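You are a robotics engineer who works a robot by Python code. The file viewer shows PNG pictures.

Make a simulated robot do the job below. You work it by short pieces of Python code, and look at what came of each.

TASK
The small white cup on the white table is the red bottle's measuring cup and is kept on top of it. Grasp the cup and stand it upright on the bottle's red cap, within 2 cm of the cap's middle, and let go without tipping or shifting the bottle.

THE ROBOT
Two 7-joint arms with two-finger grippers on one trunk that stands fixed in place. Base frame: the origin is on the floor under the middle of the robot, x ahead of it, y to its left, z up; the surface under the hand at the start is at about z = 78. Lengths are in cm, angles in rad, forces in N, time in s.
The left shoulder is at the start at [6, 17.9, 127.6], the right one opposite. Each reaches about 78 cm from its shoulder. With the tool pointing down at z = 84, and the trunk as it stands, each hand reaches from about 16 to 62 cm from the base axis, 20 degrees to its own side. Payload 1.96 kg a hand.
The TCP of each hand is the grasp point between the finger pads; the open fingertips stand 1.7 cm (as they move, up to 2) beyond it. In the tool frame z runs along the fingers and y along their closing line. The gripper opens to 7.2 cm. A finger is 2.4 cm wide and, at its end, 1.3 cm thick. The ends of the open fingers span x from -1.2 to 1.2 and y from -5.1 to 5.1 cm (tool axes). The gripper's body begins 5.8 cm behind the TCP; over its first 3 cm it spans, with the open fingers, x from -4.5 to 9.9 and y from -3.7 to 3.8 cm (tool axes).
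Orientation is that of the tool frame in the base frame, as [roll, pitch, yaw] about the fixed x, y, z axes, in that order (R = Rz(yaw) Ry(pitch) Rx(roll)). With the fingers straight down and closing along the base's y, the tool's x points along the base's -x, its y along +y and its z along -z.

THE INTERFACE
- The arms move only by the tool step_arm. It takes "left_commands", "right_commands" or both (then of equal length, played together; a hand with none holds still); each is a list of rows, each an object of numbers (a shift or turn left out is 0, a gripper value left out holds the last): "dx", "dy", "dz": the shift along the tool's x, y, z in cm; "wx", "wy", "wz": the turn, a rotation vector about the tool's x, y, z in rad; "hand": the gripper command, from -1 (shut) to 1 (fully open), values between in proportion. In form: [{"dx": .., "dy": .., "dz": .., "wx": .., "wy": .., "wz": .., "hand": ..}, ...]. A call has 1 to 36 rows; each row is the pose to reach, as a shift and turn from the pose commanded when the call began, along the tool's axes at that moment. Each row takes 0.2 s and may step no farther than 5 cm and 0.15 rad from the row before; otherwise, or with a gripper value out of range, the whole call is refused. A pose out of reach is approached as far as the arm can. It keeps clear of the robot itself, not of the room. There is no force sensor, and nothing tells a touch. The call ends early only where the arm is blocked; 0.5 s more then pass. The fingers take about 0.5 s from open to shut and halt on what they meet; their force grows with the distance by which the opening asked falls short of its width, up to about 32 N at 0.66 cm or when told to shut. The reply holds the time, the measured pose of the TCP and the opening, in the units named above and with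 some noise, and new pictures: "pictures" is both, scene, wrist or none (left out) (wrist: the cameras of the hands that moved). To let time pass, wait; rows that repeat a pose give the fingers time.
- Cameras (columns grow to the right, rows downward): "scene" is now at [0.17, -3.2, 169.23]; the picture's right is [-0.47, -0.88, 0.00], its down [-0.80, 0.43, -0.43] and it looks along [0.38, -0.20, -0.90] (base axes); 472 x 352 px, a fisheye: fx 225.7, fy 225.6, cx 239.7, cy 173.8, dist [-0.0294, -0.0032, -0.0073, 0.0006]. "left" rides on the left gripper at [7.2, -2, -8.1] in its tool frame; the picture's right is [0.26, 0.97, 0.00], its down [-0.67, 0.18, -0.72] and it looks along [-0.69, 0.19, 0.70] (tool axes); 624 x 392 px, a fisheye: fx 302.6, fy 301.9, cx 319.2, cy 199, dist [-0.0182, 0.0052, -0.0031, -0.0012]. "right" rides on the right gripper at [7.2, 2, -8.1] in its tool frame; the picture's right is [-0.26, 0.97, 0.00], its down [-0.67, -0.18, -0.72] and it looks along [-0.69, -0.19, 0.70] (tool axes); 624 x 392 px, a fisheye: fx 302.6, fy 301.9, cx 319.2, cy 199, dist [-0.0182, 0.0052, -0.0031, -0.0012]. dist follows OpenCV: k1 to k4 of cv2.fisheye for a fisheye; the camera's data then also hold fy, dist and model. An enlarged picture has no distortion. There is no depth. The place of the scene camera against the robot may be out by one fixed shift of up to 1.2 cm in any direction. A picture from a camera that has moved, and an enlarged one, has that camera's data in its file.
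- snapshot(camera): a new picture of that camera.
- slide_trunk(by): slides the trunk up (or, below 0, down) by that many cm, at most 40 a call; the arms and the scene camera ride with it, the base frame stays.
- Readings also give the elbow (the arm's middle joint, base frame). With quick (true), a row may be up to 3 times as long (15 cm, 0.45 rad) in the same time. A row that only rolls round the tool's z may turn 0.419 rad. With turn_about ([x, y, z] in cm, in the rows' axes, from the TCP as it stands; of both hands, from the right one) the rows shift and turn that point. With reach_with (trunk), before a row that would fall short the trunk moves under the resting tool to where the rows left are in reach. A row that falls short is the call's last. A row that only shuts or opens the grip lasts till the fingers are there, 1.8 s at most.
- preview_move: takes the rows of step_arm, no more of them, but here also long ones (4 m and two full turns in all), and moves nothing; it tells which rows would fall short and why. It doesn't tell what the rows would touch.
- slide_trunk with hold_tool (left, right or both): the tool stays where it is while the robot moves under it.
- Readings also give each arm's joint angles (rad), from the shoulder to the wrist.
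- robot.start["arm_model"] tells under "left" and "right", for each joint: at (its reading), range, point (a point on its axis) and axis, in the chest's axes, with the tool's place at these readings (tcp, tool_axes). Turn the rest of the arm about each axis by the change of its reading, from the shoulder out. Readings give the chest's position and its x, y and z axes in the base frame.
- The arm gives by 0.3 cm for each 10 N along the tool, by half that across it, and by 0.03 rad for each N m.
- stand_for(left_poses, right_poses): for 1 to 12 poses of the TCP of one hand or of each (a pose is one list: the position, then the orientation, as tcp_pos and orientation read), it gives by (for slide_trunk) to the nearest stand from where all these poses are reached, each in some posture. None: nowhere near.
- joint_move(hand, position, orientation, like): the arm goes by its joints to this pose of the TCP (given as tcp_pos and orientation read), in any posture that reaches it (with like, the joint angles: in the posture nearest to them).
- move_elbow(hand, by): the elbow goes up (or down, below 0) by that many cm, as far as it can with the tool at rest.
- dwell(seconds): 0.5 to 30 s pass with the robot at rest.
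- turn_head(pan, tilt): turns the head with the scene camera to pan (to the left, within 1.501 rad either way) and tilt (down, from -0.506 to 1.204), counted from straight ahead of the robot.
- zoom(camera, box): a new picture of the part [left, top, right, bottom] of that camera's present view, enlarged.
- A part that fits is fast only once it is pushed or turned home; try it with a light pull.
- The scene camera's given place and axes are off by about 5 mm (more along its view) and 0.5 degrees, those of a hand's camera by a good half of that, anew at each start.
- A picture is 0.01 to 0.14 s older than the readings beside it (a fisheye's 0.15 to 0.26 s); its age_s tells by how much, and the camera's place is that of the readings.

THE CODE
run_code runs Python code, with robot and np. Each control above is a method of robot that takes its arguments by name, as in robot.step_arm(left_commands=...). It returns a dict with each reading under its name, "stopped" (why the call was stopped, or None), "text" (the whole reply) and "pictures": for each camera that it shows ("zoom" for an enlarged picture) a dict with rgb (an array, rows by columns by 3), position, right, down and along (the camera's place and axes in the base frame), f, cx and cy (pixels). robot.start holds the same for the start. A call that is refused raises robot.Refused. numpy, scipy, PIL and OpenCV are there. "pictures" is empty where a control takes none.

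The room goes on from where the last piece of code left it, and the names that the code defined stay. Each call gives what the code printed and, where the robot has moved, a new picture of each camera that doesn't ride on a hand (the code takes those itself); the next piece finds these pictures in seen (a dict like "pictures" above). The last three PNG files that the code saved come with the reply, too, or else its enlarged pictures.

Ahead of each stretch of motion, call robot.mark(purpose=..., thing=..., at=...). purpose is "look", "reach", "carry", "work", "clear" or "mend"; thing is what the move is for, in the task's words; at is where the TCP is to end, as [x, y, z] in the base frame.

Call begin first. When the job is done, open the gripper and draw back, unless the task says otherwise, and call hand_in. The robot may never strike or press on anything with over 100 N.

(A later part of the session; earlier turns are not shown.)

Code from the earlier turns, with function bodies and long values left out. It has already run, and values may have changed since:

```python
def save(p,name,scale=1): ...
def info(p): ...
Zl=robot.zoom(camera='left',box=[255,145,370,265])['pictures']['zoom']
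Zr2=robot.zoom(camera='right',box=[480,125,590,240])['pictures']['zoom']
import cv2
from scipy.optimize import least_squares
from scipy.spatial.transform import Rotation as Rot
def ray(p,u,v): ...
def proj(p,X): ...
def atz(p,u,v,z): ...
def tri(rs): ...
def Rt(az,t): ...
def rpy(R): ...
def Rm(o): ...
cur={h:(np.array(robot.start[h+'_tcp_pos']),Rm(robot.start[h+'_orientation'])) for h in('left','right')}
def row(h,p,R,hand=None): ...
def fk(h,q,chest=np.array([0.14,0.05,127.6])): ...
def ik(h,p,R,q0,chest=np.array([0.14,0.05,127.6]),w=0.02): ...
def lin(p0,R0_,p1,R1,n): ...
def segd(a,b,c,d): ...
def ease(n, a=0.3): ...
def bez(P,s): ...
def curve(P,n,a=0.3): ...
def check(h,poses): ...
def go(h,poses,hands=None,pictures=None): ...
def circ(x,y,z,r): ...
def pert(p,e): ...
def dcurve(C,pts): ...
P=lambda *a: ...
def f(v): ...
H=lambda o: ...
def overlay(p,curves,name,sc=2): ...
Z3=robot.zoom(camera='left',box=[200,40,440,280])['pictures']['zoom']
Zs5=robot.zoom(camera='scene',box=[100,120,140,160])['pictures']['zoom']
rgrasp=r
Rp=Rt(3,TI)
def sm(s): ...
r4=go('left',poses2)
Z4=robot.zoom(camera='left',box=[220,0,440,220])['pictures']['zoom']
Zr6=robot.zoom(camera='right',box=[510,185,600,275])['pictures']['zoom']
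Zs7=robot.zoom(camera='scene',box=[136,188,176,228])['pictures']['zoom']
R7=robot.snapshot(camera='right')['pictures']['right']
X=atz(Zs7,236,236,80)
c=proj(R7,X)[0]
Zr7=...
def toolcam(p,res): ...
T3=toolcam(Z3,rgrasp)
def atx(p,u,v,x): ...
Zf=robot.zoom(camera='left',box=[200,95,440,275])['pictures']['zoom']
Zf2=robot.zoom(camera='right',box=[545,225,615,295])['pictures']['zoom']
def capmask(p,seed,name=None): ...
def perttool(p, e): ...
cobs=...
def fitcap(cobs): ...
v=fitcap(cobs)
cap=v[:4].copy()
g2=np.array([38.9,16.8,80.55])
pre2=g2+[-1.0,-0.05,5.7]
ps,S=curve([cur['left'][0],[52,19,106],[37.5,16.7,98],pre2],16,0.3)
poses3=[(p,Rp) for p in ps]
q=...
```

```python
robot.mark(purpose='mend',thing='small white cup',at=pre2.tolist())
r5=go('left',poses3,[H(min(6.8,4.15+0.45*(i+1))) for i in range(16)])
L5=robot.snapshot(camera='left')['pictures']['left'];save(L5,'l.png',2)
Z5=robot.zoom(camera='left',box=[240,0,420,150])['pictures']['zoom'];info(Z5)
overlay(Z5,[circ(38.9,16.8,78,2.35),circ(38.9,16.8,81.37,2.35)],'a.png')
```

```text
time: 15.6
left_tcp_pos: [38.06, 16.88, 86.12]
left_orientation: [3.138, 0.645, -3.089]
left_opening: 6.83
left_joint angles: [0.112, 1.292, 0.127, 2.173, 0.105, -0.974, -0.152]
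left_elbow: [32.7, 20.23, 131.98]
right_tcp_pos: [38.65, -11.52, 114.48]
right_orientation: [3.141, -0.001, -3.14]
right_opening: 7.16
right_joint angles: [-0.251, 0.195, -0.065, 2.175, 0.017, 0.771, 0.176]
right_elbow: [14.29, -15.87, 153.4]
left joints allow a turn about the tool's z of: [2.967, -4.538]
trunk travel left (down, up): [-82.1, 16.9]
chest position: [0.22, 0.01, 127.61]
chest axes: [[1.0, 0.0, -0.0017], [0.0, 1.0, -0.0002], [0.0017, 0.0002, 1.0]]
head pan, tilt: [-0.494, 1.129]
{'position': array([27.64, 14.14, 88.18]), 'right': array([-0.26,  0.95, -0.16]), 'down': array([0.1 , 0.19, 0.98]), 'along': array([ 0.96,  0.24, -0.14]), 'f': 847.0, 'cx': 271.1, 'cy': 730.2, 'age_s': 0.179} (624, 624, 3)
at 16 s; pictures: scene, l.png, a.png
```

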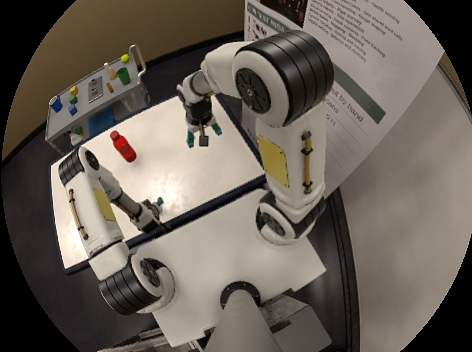

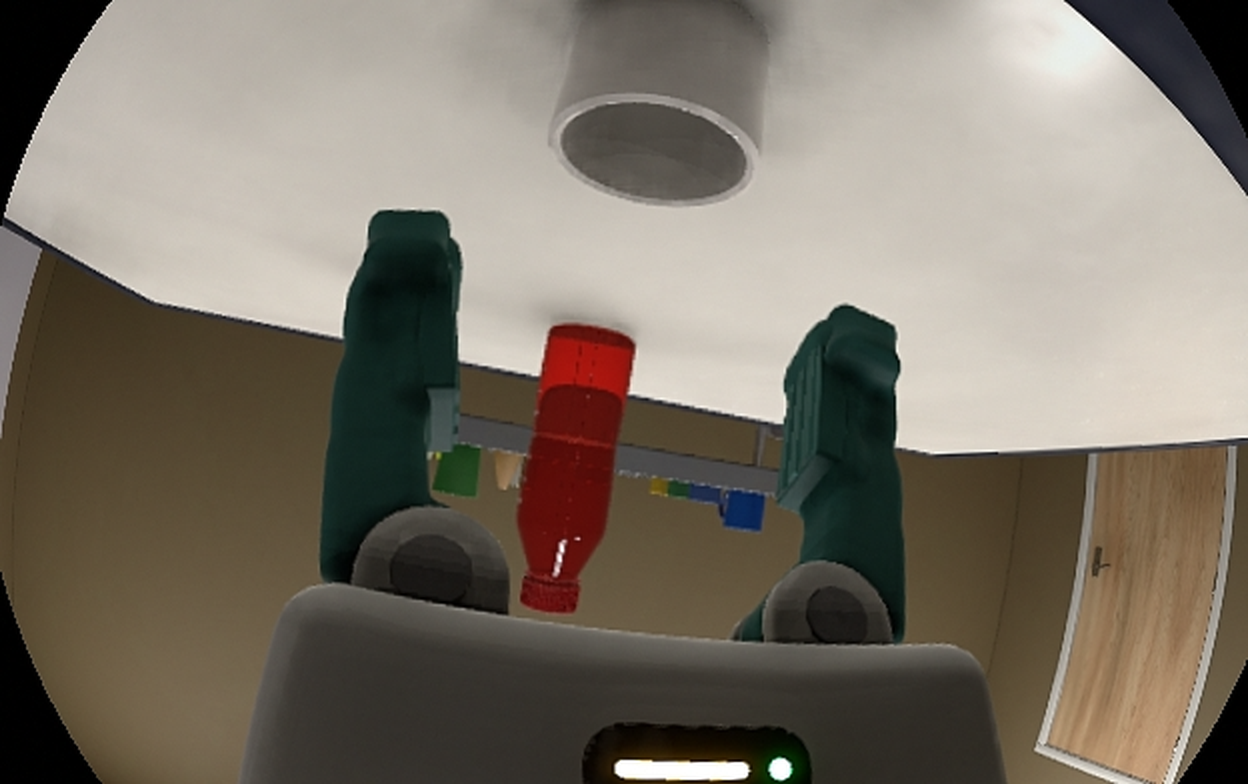

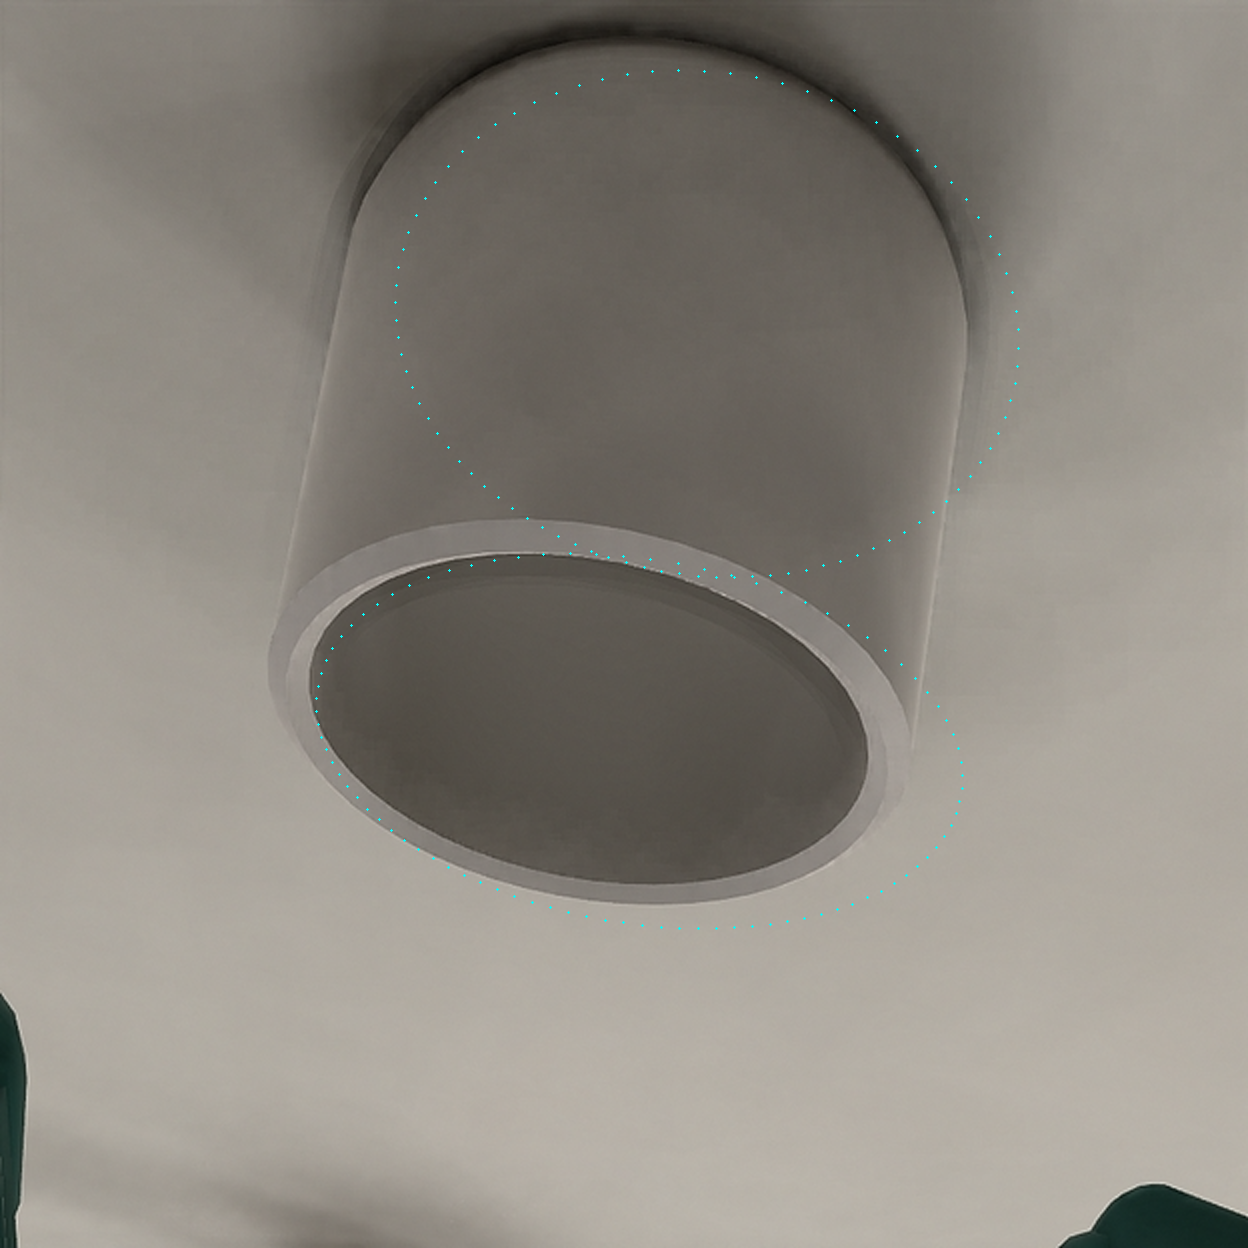

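```python
def avgcam(p,n=6):
    Ps=[robot.snapshot(camera='left') for _ in range(n)]
    q=dict(p)
    for k in('position','right','down','along'):q[k]=np.mean([x['pictures']['left'][k] for x in Ps]+[p[k]],0)
    print('cam sd',np.std([x['pictures']['left']['position'] for x in Ps],0),q['position'],p['position'],Ps[0].keys())
    return q,Ps
Z5a,Ps=avgcam(Z5)
def fitcup(p,top,bot,x0):
    def f(v):
        return np.r_[dcurve(proj(p,circ(v[0],v[1],v[2]+3.37,2.35)),top),dcurve(proj(p,circ(v[0],v[1],v[2],2.35)),bot)]
    s=least_squares(f,x0);print(s.x,np.std(s.fun));return s.x
c5=fitcup(Z5a,P((520,519),(400,535),(300,594),(268,670),(330,785),(480,873),(650,904),(800,876),(910,760),(850,640),(700,555)),P((635,39),(500,68),(400,143),(770,66),(880,140),(945,230)),[38.8,16.5,78])
Zb=robot.zoom(camera='left',box=[240,255,310,325])['pictures']['zoom'];overlay(Zb,[circ(*cap)],'a.png')
```

```text
cam sd [0. 0. 0.] [27.64 14.14 88.18] [27.64 14.14 88.18] dict_keys(['stopped', 'text', 'taken', 'pictures'])
[39.05 16.44 77.8 ] 1.091044627622399
at 16 s; pictures: a.png
```

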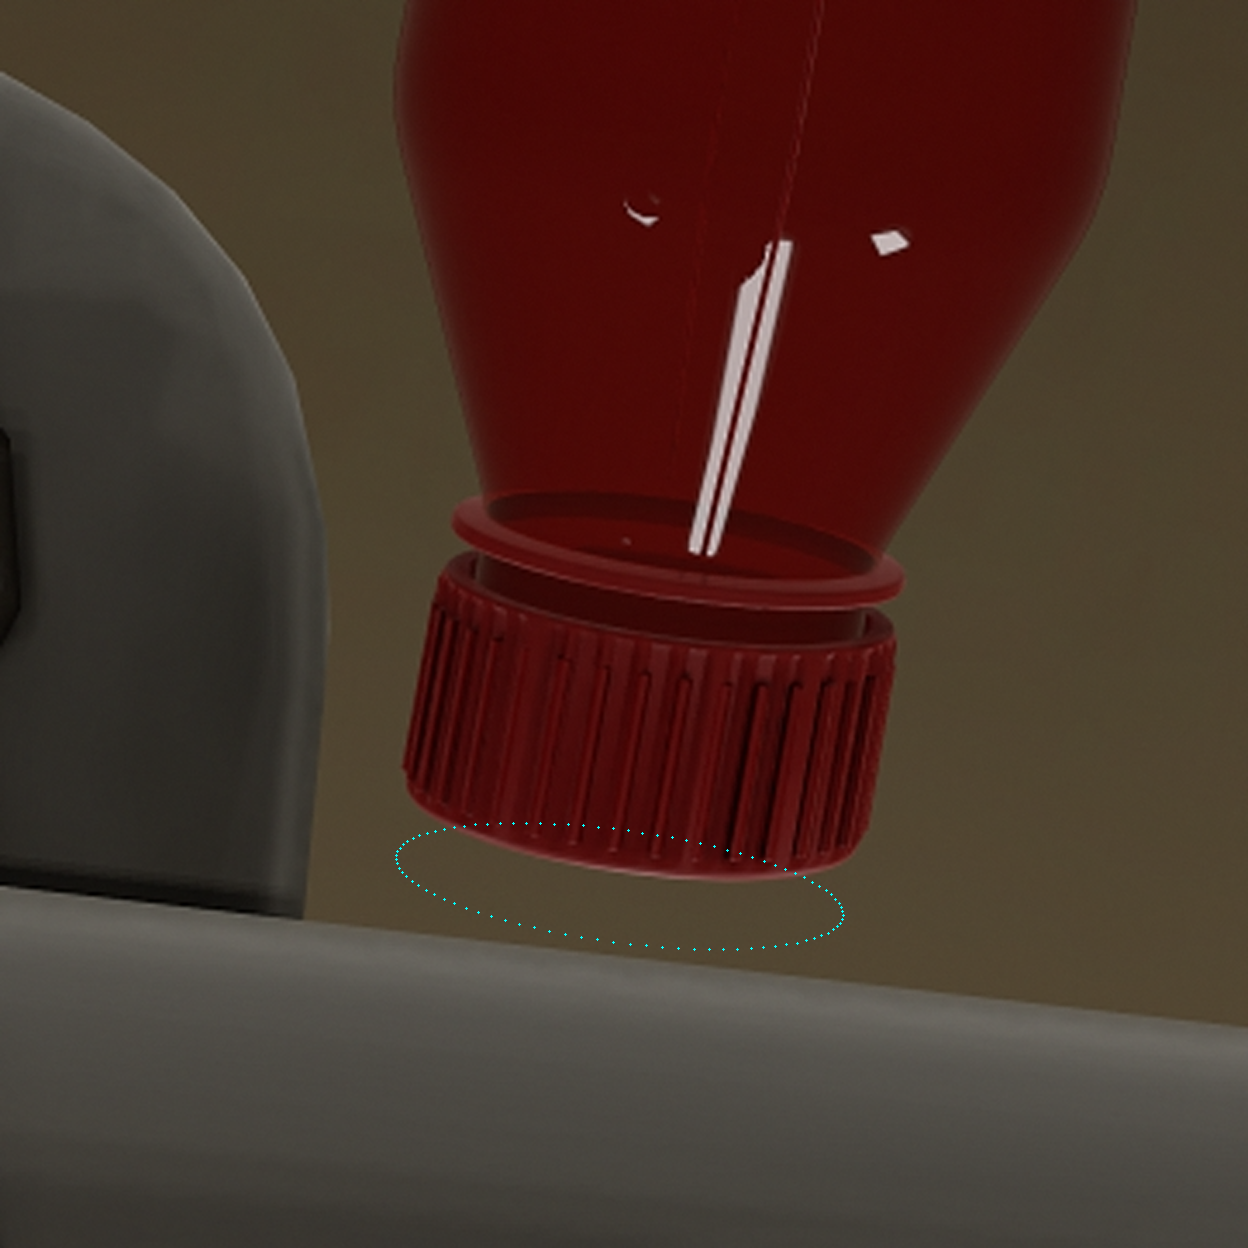

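```python
g2=np.array([39.15,16.42,80.55])
ps,S=curve([cur['left'][0],g2+[-0.5,0,2],g2],6,0.45)
robot.mark(purpose='mend',thing='small white cup',at=g2.tolist())
r6=go('left',[(p,Rp) for p in ps])
Z6=robot.zoom(camera='left',box=[200,60,440,300])['pictures']['zoom'];info(Z6)
overlay(Z6,[circ(c5[0],c5[1],c5[2],2.35),circ(c5[0],c5[1],c5[2]+3.37,2.35)],'a.png')
Zr8=robot.zoom(camera='right',box=[465,0,545,50])['pictures']['zoom'];save(Zr8,'b.png',2)
```

```text
time: 17.1
left_tcp_pos: [39.15, 16.49, 80.35]
left_orientation: [3.139, 0.644, -3.087]
left_opening: 6.83
left_joint angles: [0.089, 1.496, 0.117, 1.941, 0.096, -0.944, -0.15]
left_elbow: [32.88, 20.15, 126.41]
right_tcp_pos: [38.66, -11.51, 114.48]
right_orientation: [3.141, -0.001, -3.14]
right_opening: 7.16
right_joint angles: [-0.251, 0.195, -0.065, 2.175, 0.017, 0.771, 0.176]
right_elbow: [14.29, -15.87, 153.4]
left joints allow a turn about the tool's z of: [2.618, -4.014]
trunk travel left (down, up): [-82.1, 16.9]
chest position: [0.23, 0.02, 127.61]
chest axes: [[1.0, 0.0, -0.0017], [0.0, 1.0, -0.0002], [0.0017, 0.0002, 1.0]]
head pan, tilt: [-0.494, 1.129]
{'position': array([28.56, 13.75, 82.48]), 'right': array([-0.26,  0.95, -0.15]), 'down': array([0.1 , 0.19, 0.98]), 'along': array([ 0.96,  0.24, -0.14]), 'f': 682.0, 'cx': 309.4, 'cy': 366.8, 'age_s': 0.173} (624, 624, 3)
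at 17 s; pictures: scene, a.png, b.png
```

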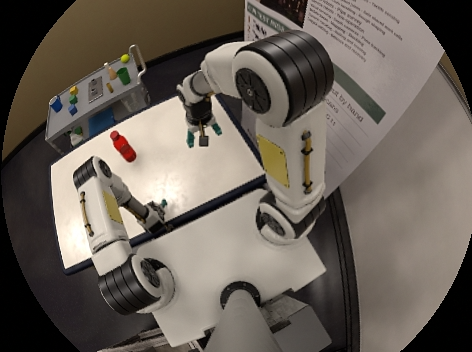

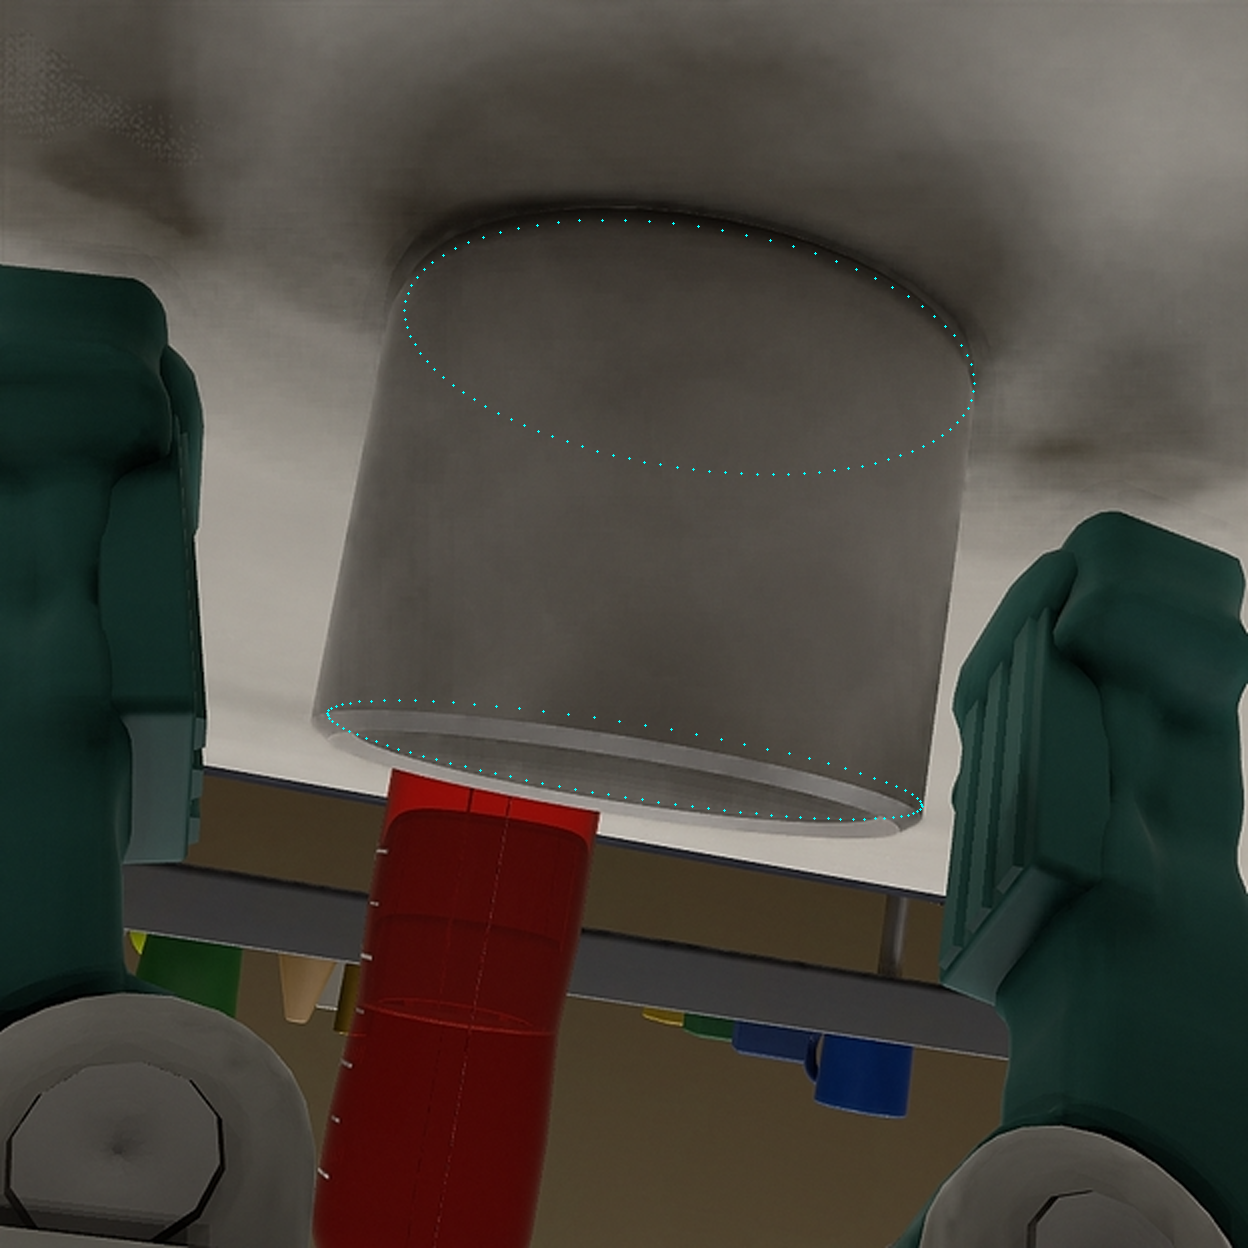

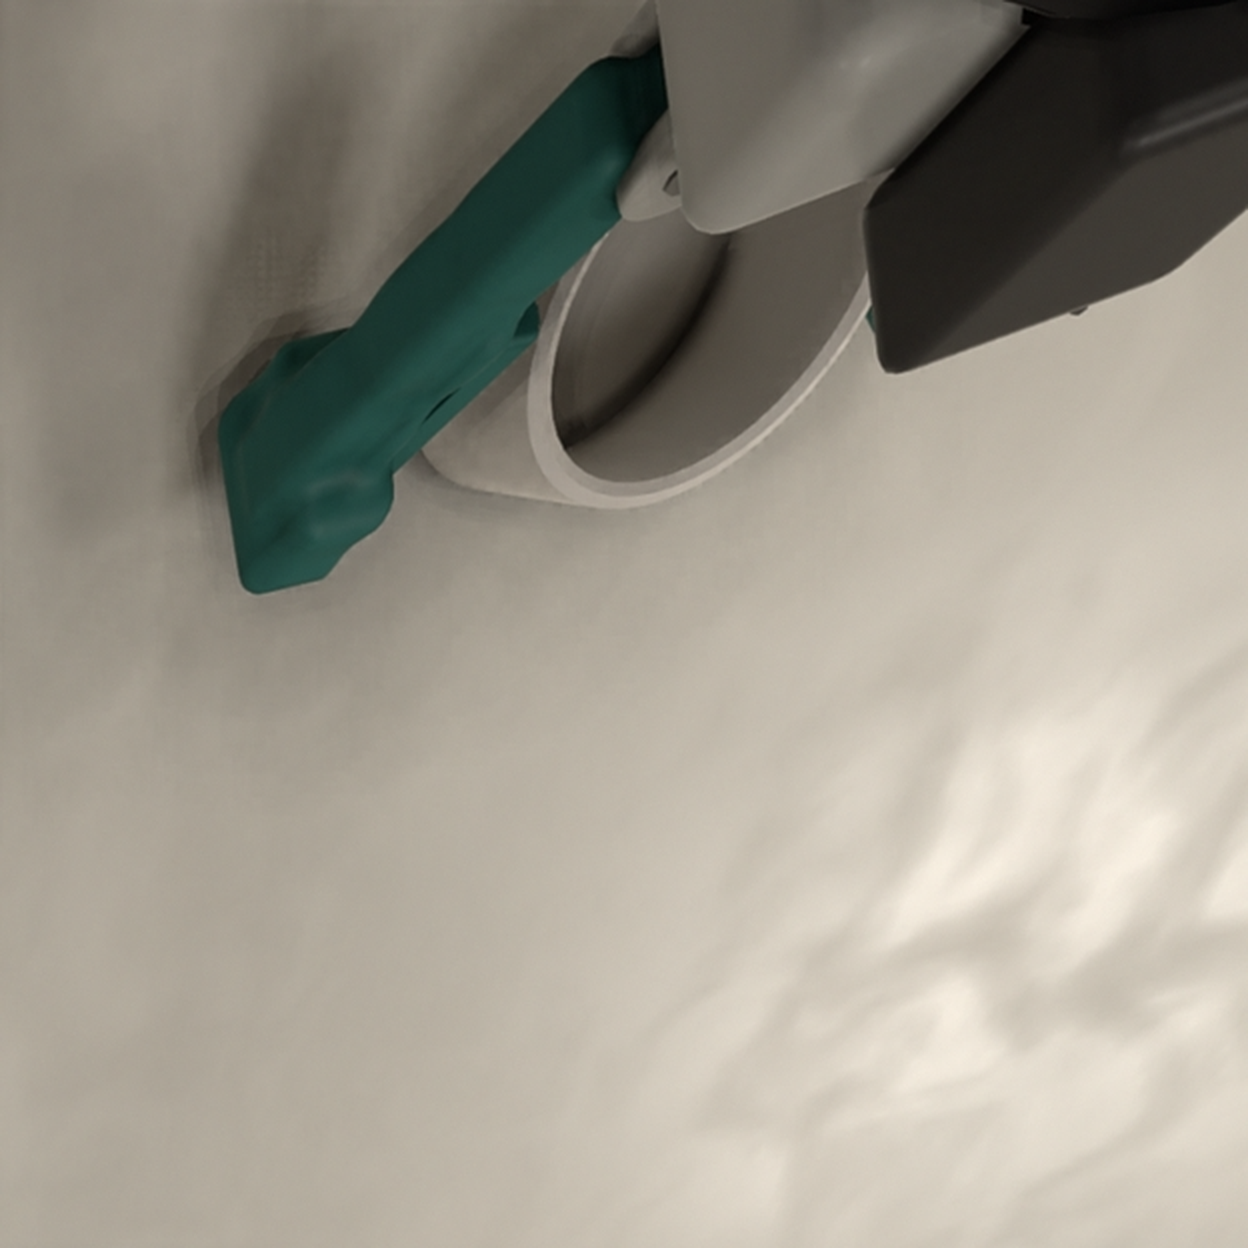

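```python
robot.mark(purpose='mend',thing='small white cup',at=g2.tolist())
r7=go('left',[(g2,Rp)],[H(3.7)])
Z7=robot.zoom(camera='left',box=[200,60,440,300])['pictures']['zoom'];save(Z7,'a.png',2)
if 4.3<r7['left_opening']<5.0:
    up=g2+[0.6,0.1,3.0]
    robot.mark(purpose='carry',thing='small white cup',at=up.tolist())
    ps,S=curve([g2,g2+[0,0,1.5],up],5,0.45)
    r8=go('left',[(p,Rp) for p in ps])
    Z8=robot.zoom(camera='left',box=[200,60,440,300])['pictures']['zoom'];save(Z8,'b.png',2)
```

```text
time: 18.1
left_tcp_pos: [38.95, 16.47, 80.39]
left_orientation: [3.139, 0.644, -3.087]
left_opening: 4.75
left_joint angles: [0.089, 1.494, 0.117, 1.943, 0.098, -0.944, -0.15]
left_elbow: [33.34, 19.87, 126.36]
right_tcp_pos: [38.66, -11.52, 114.48]
right_orientation: [3.141, -0.001, -3.14]
right_opening: 7.16
right_joint angles: [-0.251, 0.195, -0.065, 2.175, 0.017, 0.771, 0.176]
right_elbow: [14.29, -15.87, 153.4]
left joints allow a turn about the tool's z of: [2.618, -4.014]
trunk travel left (down, up): [-82.1, 16.9]
chest position: [0.23, 0.01, 127.61]
chest axes: [[1.0, 0.0, -0.0017], [0.0, 1.0, -0.0002], [0.0017, 0.0002, 1.0]]
head pan, tilt: [-0.494, 1.129]
time: 19.4
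left_tcp_pos: [39.64, 16.6, 83.38]
left_orientation: [3.137, 0.643, -3.088]
left_opening: 4.75
left_joint angles: [0.093, 1.375, 0.124, 2.037, 0.113, -0.922, -0.155]
left_elbow: [33.07, 19.93, 129.37]
right_tcp_pos: [38.66, -11.52, 114.48]
right_orientation: [3.141, -0.001, -3.14]
right_opening: 7.16
right_joint angles: [-0.251, 0.195, -0.065, 2.175, 0.017, 0.771, 0.176]
right_elbow: [14.29, -15.87, 153.4]
left joints allow a turn about the tool's z of: [2.793, -4.189]
trunk travel left (down, up): [-82.1, 16.9]
chest position: [0.23, 0.0, 127.61]
chest axes: [[1.0, 0.0, -0.0017], [0.0, 1.0, -0.0001], [0.0017, 0.0001, 1.0]]
head pan, tilt: [-0.494, 1.129]
at 19 s; pictures: scene, a.png, b.png
```

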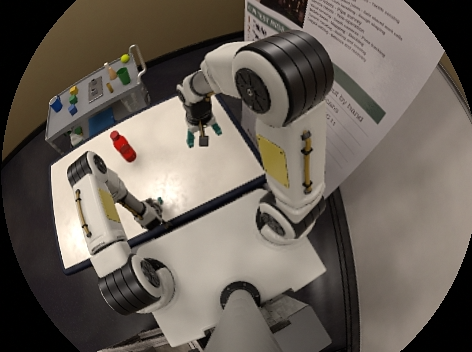

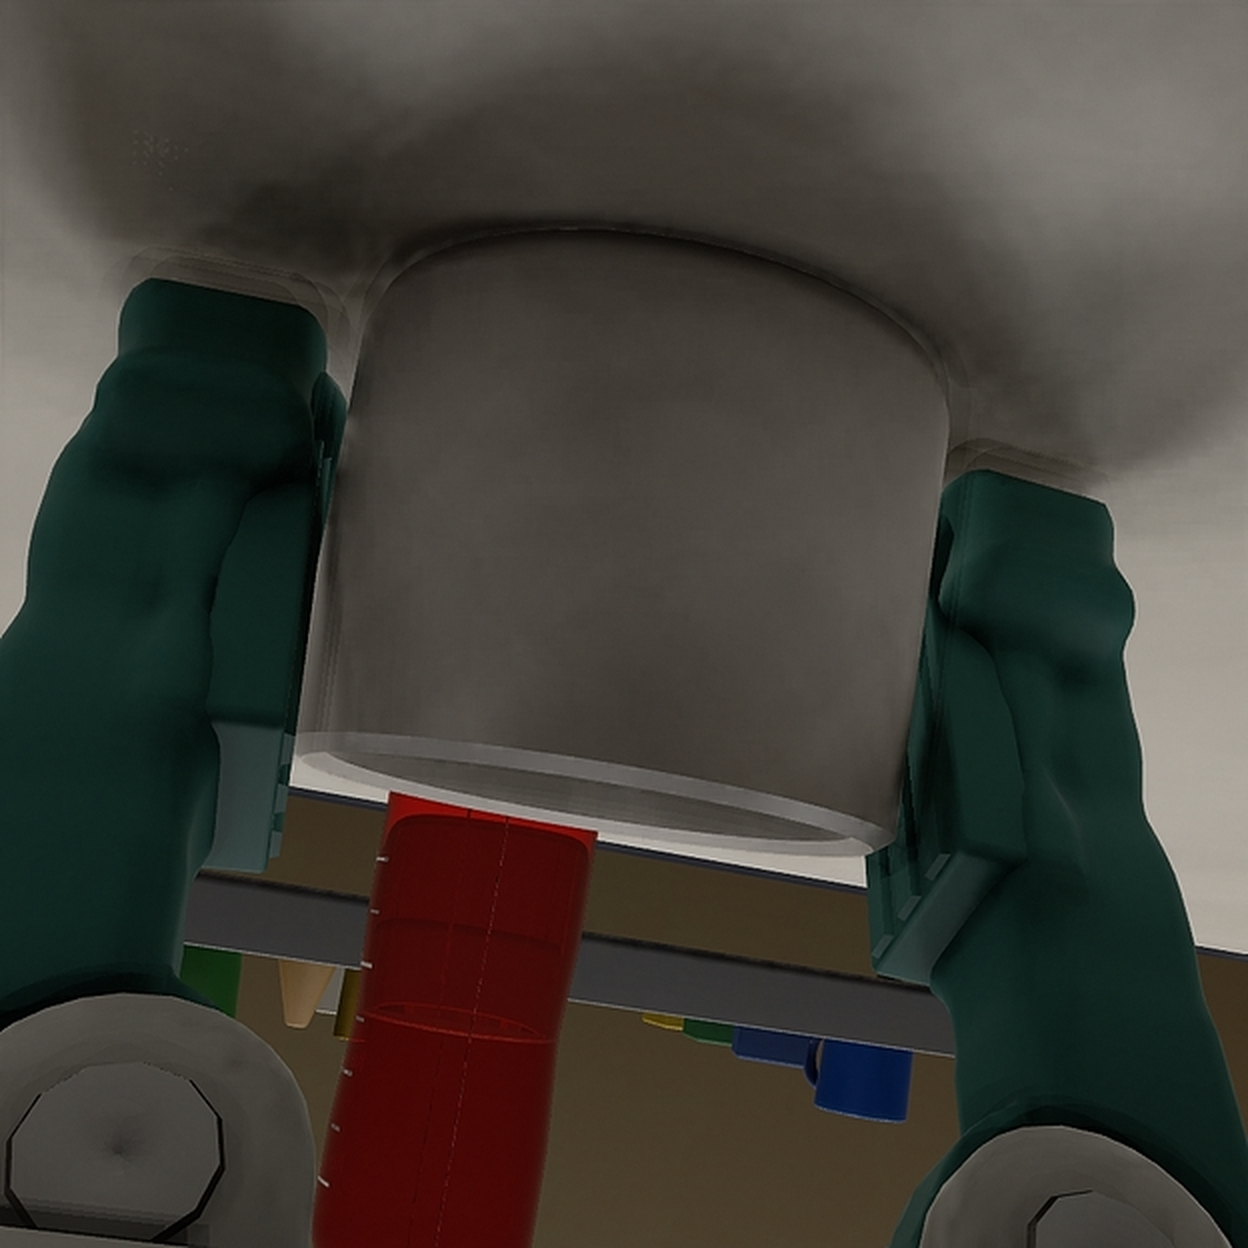

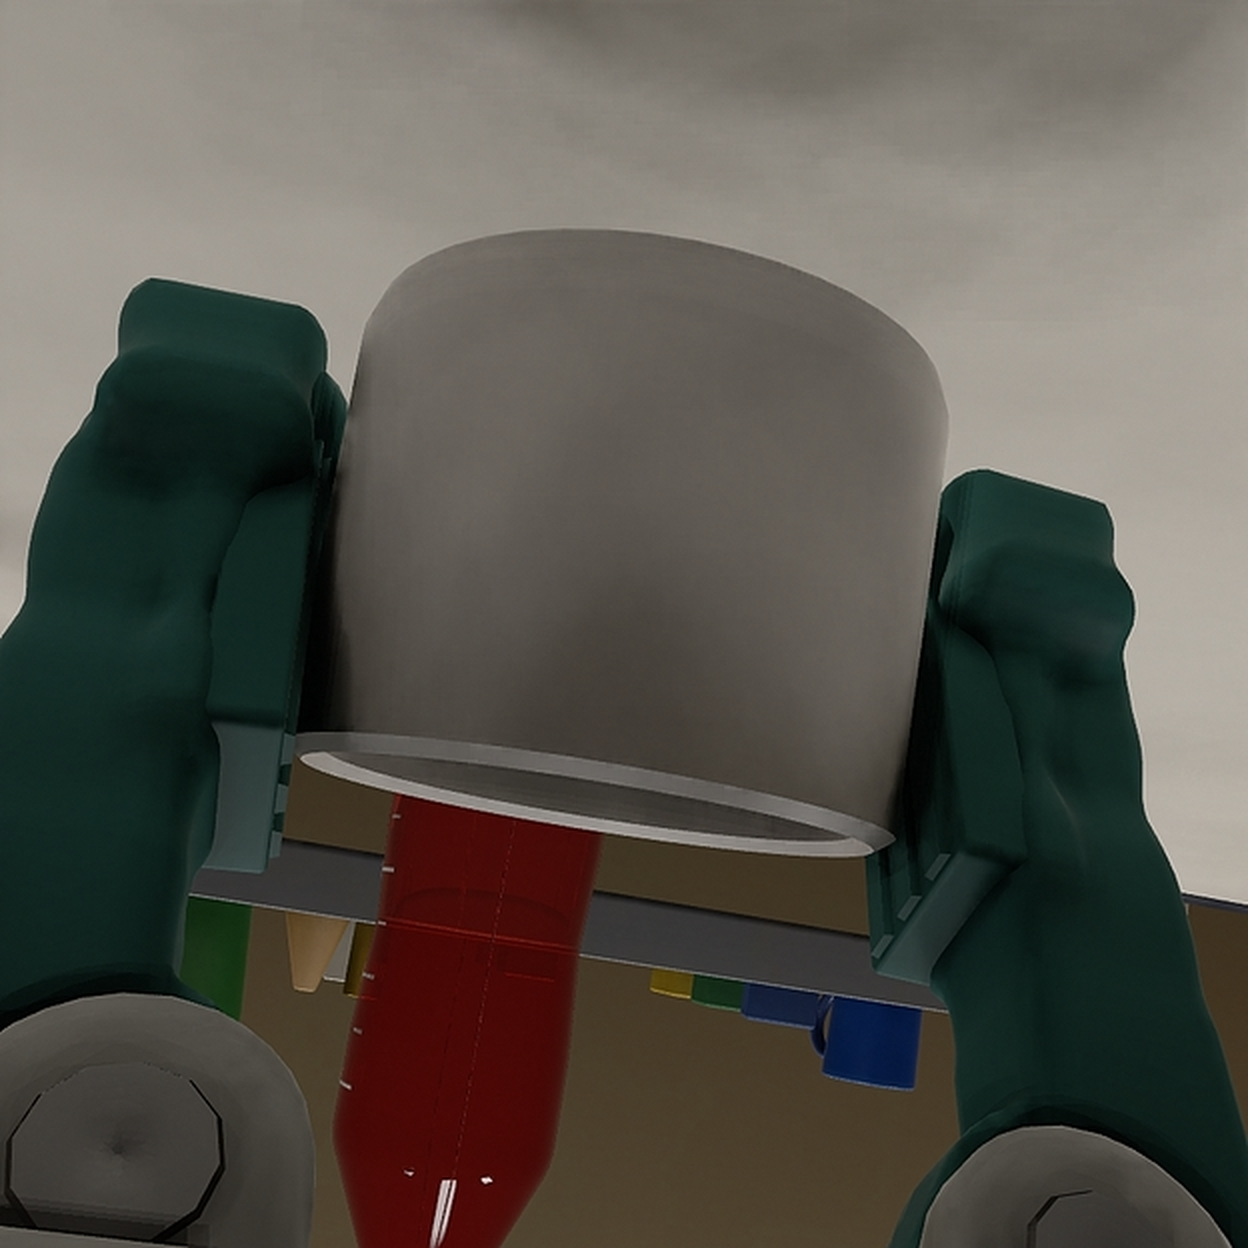

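```python
prep=np.array([69.9,20.8,105.2])
ps,S=curve([up,up+[3,0.4,12],[54,19,108],prep],20,0.3)
poses4=[(p,Rp) for p in ps];print(check('left',poses4));print(np.array(ps))
pv=robot.preview_move(left_commands=[row('left',p,R) for p,R in poses4+lin(prep,Rp,np.array([71.6,20.9,100.6]),Rp,3)])['text'];print(pv)
assert 'every row' in pv
robot.mark(purpose='carry',thing='small white cup',at=prep.tolist())
r9=go('left',poses4)
Z9=robot.zoom(camera='left',box=[205,10,445,250])['pictures']['zoom'];info(Z9);overlay(Z9,[circ(*cap)],'a.png')
Zr9=robot.zoom(camera='right',box=[520,195,600,275])['pictures']['zoom'];info(Zr9);overlay(Zr9,[circ(*cap)],'b.png')
```

```text
(np.float64(2.63), 0)
[[ 39.83  16.53  83.88]
 [ 40.11  16.57  84.85]
 [ 40.6   16.64  86.36]
 [ 41.36  16.76  88.3 ]
 [ 42.41  16.93  90.48]
 [ 43.7   17.14  92.73]
 [ 45.19  17.38  94.88]
 [ 46.85  17.64  96.9 ]
 [ 48.68  17.93  98.77]
 [ 50.67  18.24 100.47]
 [ 52.81  18.56 101.96]
 [ 55.09  18.89 103.22]
 [ 57.5   19.23 104.23]
 [ 60.    19.58 104.97]
 [ 62.53  19.91 105.42]
 [ 64.93  20.21 105.59]
 [ 67.    20.46 105.55]
 [ 68.58  20.65 105.4 ]
 [ 69.56  20.76 105.26]
 [ 69.9   20.8  105.2 ]]
every row is in reach
time: 23.9
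left_tcp_pos: [69.94, 20.73, 104.87]
left_orientation: [-3.138, 0.647, -3.087]
left_opening: 4.75
left_joint angles: [-0.024, 1.103, -0.119, 1.14, 0.283, 0.26, -0.19]
left_elbow: [31.79, 17.65, 136.81]
right_tcp_pos: [38.65, -11.52, 114.48]
right_orientation: [3.141, -0.001, -3.14]
right_opening: 7.16
right_joint angles: [-0.253, 0.192, -0.065, 2.178, 0.017, 0.771, 0.176]
right_elbow: [14.06, -15.88, 153.46]
left joints allow a turn about the tool's z of: [3.665, -3.665]
trunk travel left (down, up): [-82.1, 16.9]
chest position: [0.24, 0.02, 127.59]
chest axes: [[1.0, 0.0, -0.0023], [0.0, 1.0, -0.0002], [0.0023, 0.0002, 1.0]]
head pan, tilt: [-0.494, 1.129]
{'position': array([ 59.36,  18.19, 106.98]), 'right': array([-0.26,  0.95, -0.16]), 'down': array([0.09, 0.19, 0.98]), 'along': array([ 0.96,  0.24, -0.14]), 'f': 628.0, 'cx': 294.4, 'cy': 502.6, 'age_s': 0.18} (624, 624, 3)
{'position': array([ 31.33,  -9.57, 122.5 ]), 'right': array([ 0.26,  0.97, -0.  ]), 'down': array([ 0.68, -0.18,  0.71]), 'along': array([ 0.69, -0.19, -0.7 ]), 'f': 973.3, 'cx': -769.0, 'cy': 132.4, 'age_s': 0.159} (624, 624, 3)
at 24 s; pictures: scene, a.png, b.png
```

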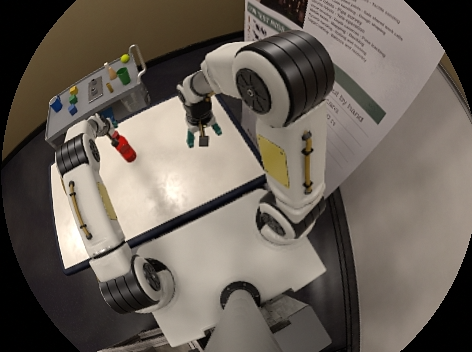

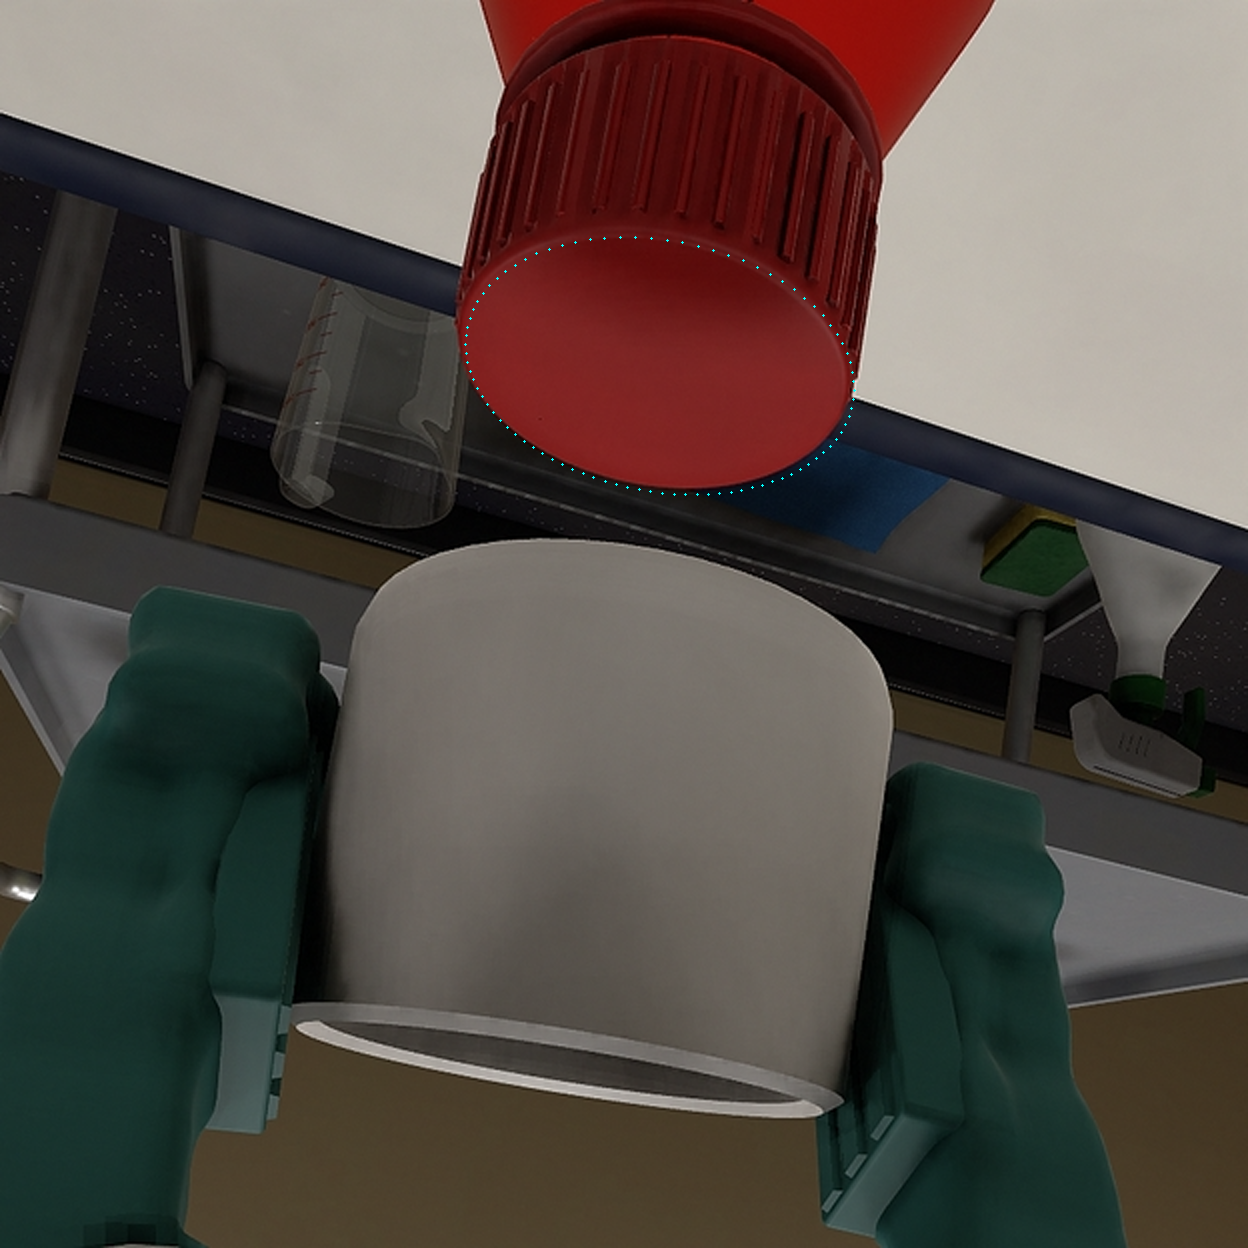

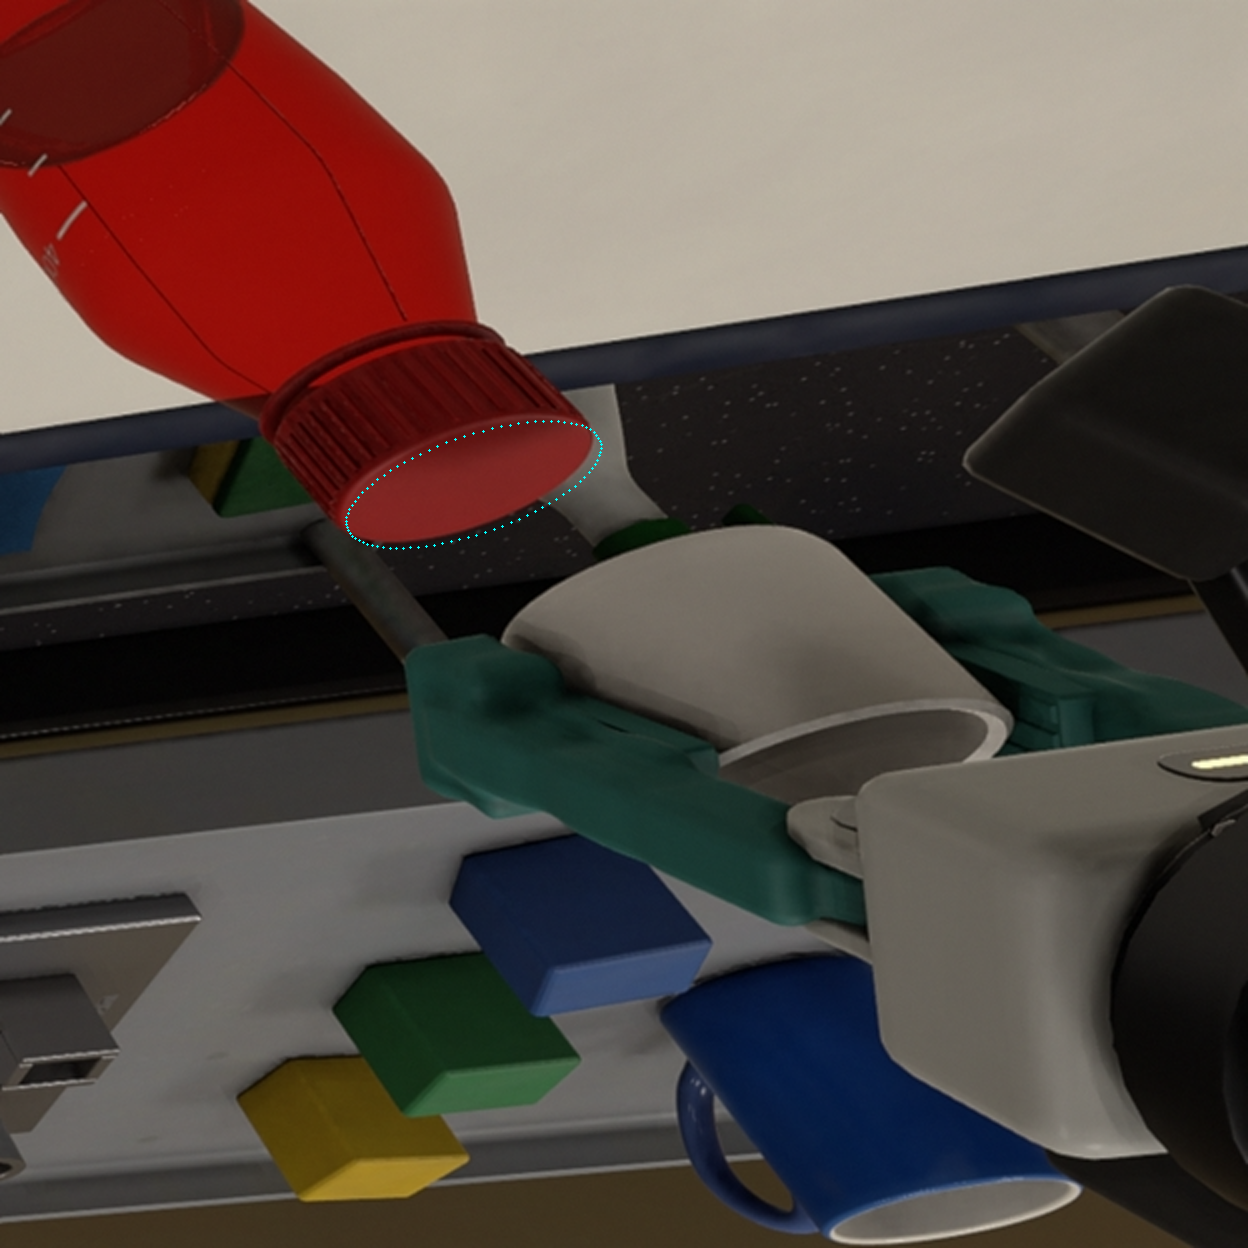

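```python
views={'Z9':(Z9,0),'Zr9':(Zr9,1),'Zb':(Zb,0),'Zl':(Zl,0),'Z4':(Z4,0),'Zs5':(Zs5,2)}
O=[('Z9','bot',P((560,539),(450,548),(385,585),(680,555),(800,602),(875,660))),
('Z9','top',P((292,1015),(380,1005),(560,1024),(750,1063),(843,1101),(790,1117),(600,1097),(400,1060))),
('Z9','cap',P((680,488),(560,460),(490,408),(780,468),(838,420),(630,229),(530,250),(740,252),(820,310))),
('Zr9','bot',P((760,525),(680,535),(600,561),(530,602))),('Zr9','top',P((950,699),(850,711),(760,737),(1013,722))),
('Zr9','cap',P((385,543),(480,523),(560,483),(594,440),(535,416),(440,438),(365,483),(342,520))),
('Zb','cap',P((700,878),(560,857),(460,826),(800,872))),('Zl','cap',cobs[1][2][::3]),('Z4','cap',cobs[0][2][::3]),('Zs5','cap',cobs[4][2][::3])]
def cupc(v,w,h=3.4):
    C=circ(0,0,h if w=='top' else 0,v[3]);return Rot.from_rotvec([v[4],v[5],0]).apply(C)+v[:3]
def joint(views,O,x0):
    names=list(views);n=len(names)
    def f(v):
        E=v[11:29].reshape(3,6);F=v[29:].reshape(n,6);res=[]
        cams={k:pert(perttool(views[k][0],E[views[k][1]]),F[i]) for i,k in enumerate(names)}
        for k,w,pts in O:
            C=circ(*v[7:11]) if w=='cap' else cupc(v,w,v[6])
            res+=list(dcurve(proj(cams[k],C[::4]),pts)/1.5)
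        sig=np.array([[.2]*3+[.004]*3,[.2]*3+[.004]*3,[.7]*3+[.007]*3])
        return np.r_[res,(v[3]-2.35)/.03,v[4:6]/.02,(v[6]-3.4)/.05,(E/sig).ravel(),(F/np.array([.08]*3+[.003]*3)).ravel()]
    s=least_squares(f,np.r_[x0,np.zeros(18+6*n)],x_scale='jac');cov=np.linalg.inv(s.jac.T@s.jac)
    D=np.zeros((3,len(s.x)));D[:,7:10]=np.eye(3);D[:,:3]=-np.eye(3)
    print('cup',s.x[:4],'tilt deg',s.x[4:6]*57.3,'h',s.x[6],'cap',s.x[7:11],'rms',np.std(s.fun))
    print('cap-cup',D@s.x,'+-',np.sqrt(np.diag(D@cov@D.T)));print(s.x[11:29].reshape(3,6)*[1,1,1,57,57,57]);return s.x
v=joint(views,O,[69.8,20.7,102.5,2.35,0,0,3.4,*cap])
```

```text
cup [ 69.72  20.71 102.58   2.33] tilt deg [ 0.49 -1.25] h 3.4446889082570333 cap [71.19 20.8  98.6   2.03] rms 1.1061347206533734
cap-cup [ 1.48  0.09 -3.98] +- [0.1  0.05 0.06]
[[ 0.04 -0.    0.01  0.13 -0.05  0.07]
 [-0.05  0.05 -0.04  0.09  0.05  0.09]
 [-0.03  0.41  0.14 -0.2   0.02 -0.12]]
at 24 s; pictures: none, as the robot has not moved
```

```python
d=v[7:10]-v[:3]
near=prep+d+[0,0,0.5]
ps,S=curve([prep,near+[0,0,2.5],near],7,0.45)
robot.mark(purpose='carry',thing='small white cup',at=near.tolist())
r10=go('left',[(p,Rp) for p in ps])
Z10=robot.zoom(camera='left',box=[225,55,425,255])['pictures']['zoom'];info(Z10);overlay(Z10,[circ(*v[7:11])],'a.png')
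Zr10=robot.zoom(camera='right',box=[530,200,590,260])['pictures']['zoom'];info(Zr10);overlay(Zr10,[circ(*v[7:11])],'b.png')
```

```text
time: 25.8
left_tcp_pos: [71.47, 20.87, 101.69]
left_orientation: [-3.138, 0.647, -3.087]
left_opening: 4.75
left_joint angles: [-0.017, 1.257, -0.126, 0.962, 0.283, 0.284, -0.173]
left_elbow: [32.52, 17.66, 132.81]
right_tcp_pos: [38.66, -11.52, 114.48]
right_orientation: [3.141, -0.001, -3.14]
right_opening: 7.16
right_joint angles: [-0.253, 0.192, -0.065, 2.178, 0.017, 0.771, 0.176]
right_elbow: [14.06, -15.88, 153.46]
left joints allow a turn about the tool's z of: [3.665, -3.665]
trunk travel left (down, up): [-82.1, 16.9]
chest position: [0.25, 0.02, 127.59]
chest axes: [[1.0, 0.0, -0.0024], [0.0, 1.0, -0.0002], [0.0024, 0.0002, 1.0]]
head pan, tilt: [-0.494, 1.129]
{'position': array([ 60.93,  18.53, 103.77]), 'right': array([-0.26,  0.95, -0.16]), 'down': array([0.1 , 0.19, 0.98]), 'along': array([ 0.96,  0.24, -0.14]), 'f': 829.4, 'cx': 292.2, 'cy': 456.7, 'age_s': 0.173} (624, 624, 3)
{'position': array([ 31.34,  -9.57, 122.5 ]), 'right': array([ 0.26,  0.97, -0.  ]), 'down': array([ 0.68, -0.18,  0.71]), 'along': array([ 0.69, -0.19, -0.7 ]), 'f': 1344.3, 'cx': -1137.7, 'cy': 110.3, 'age_s': 0.151} (624, 624, 3)
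at 26 s; pictures: scene, a.png, b.png
```

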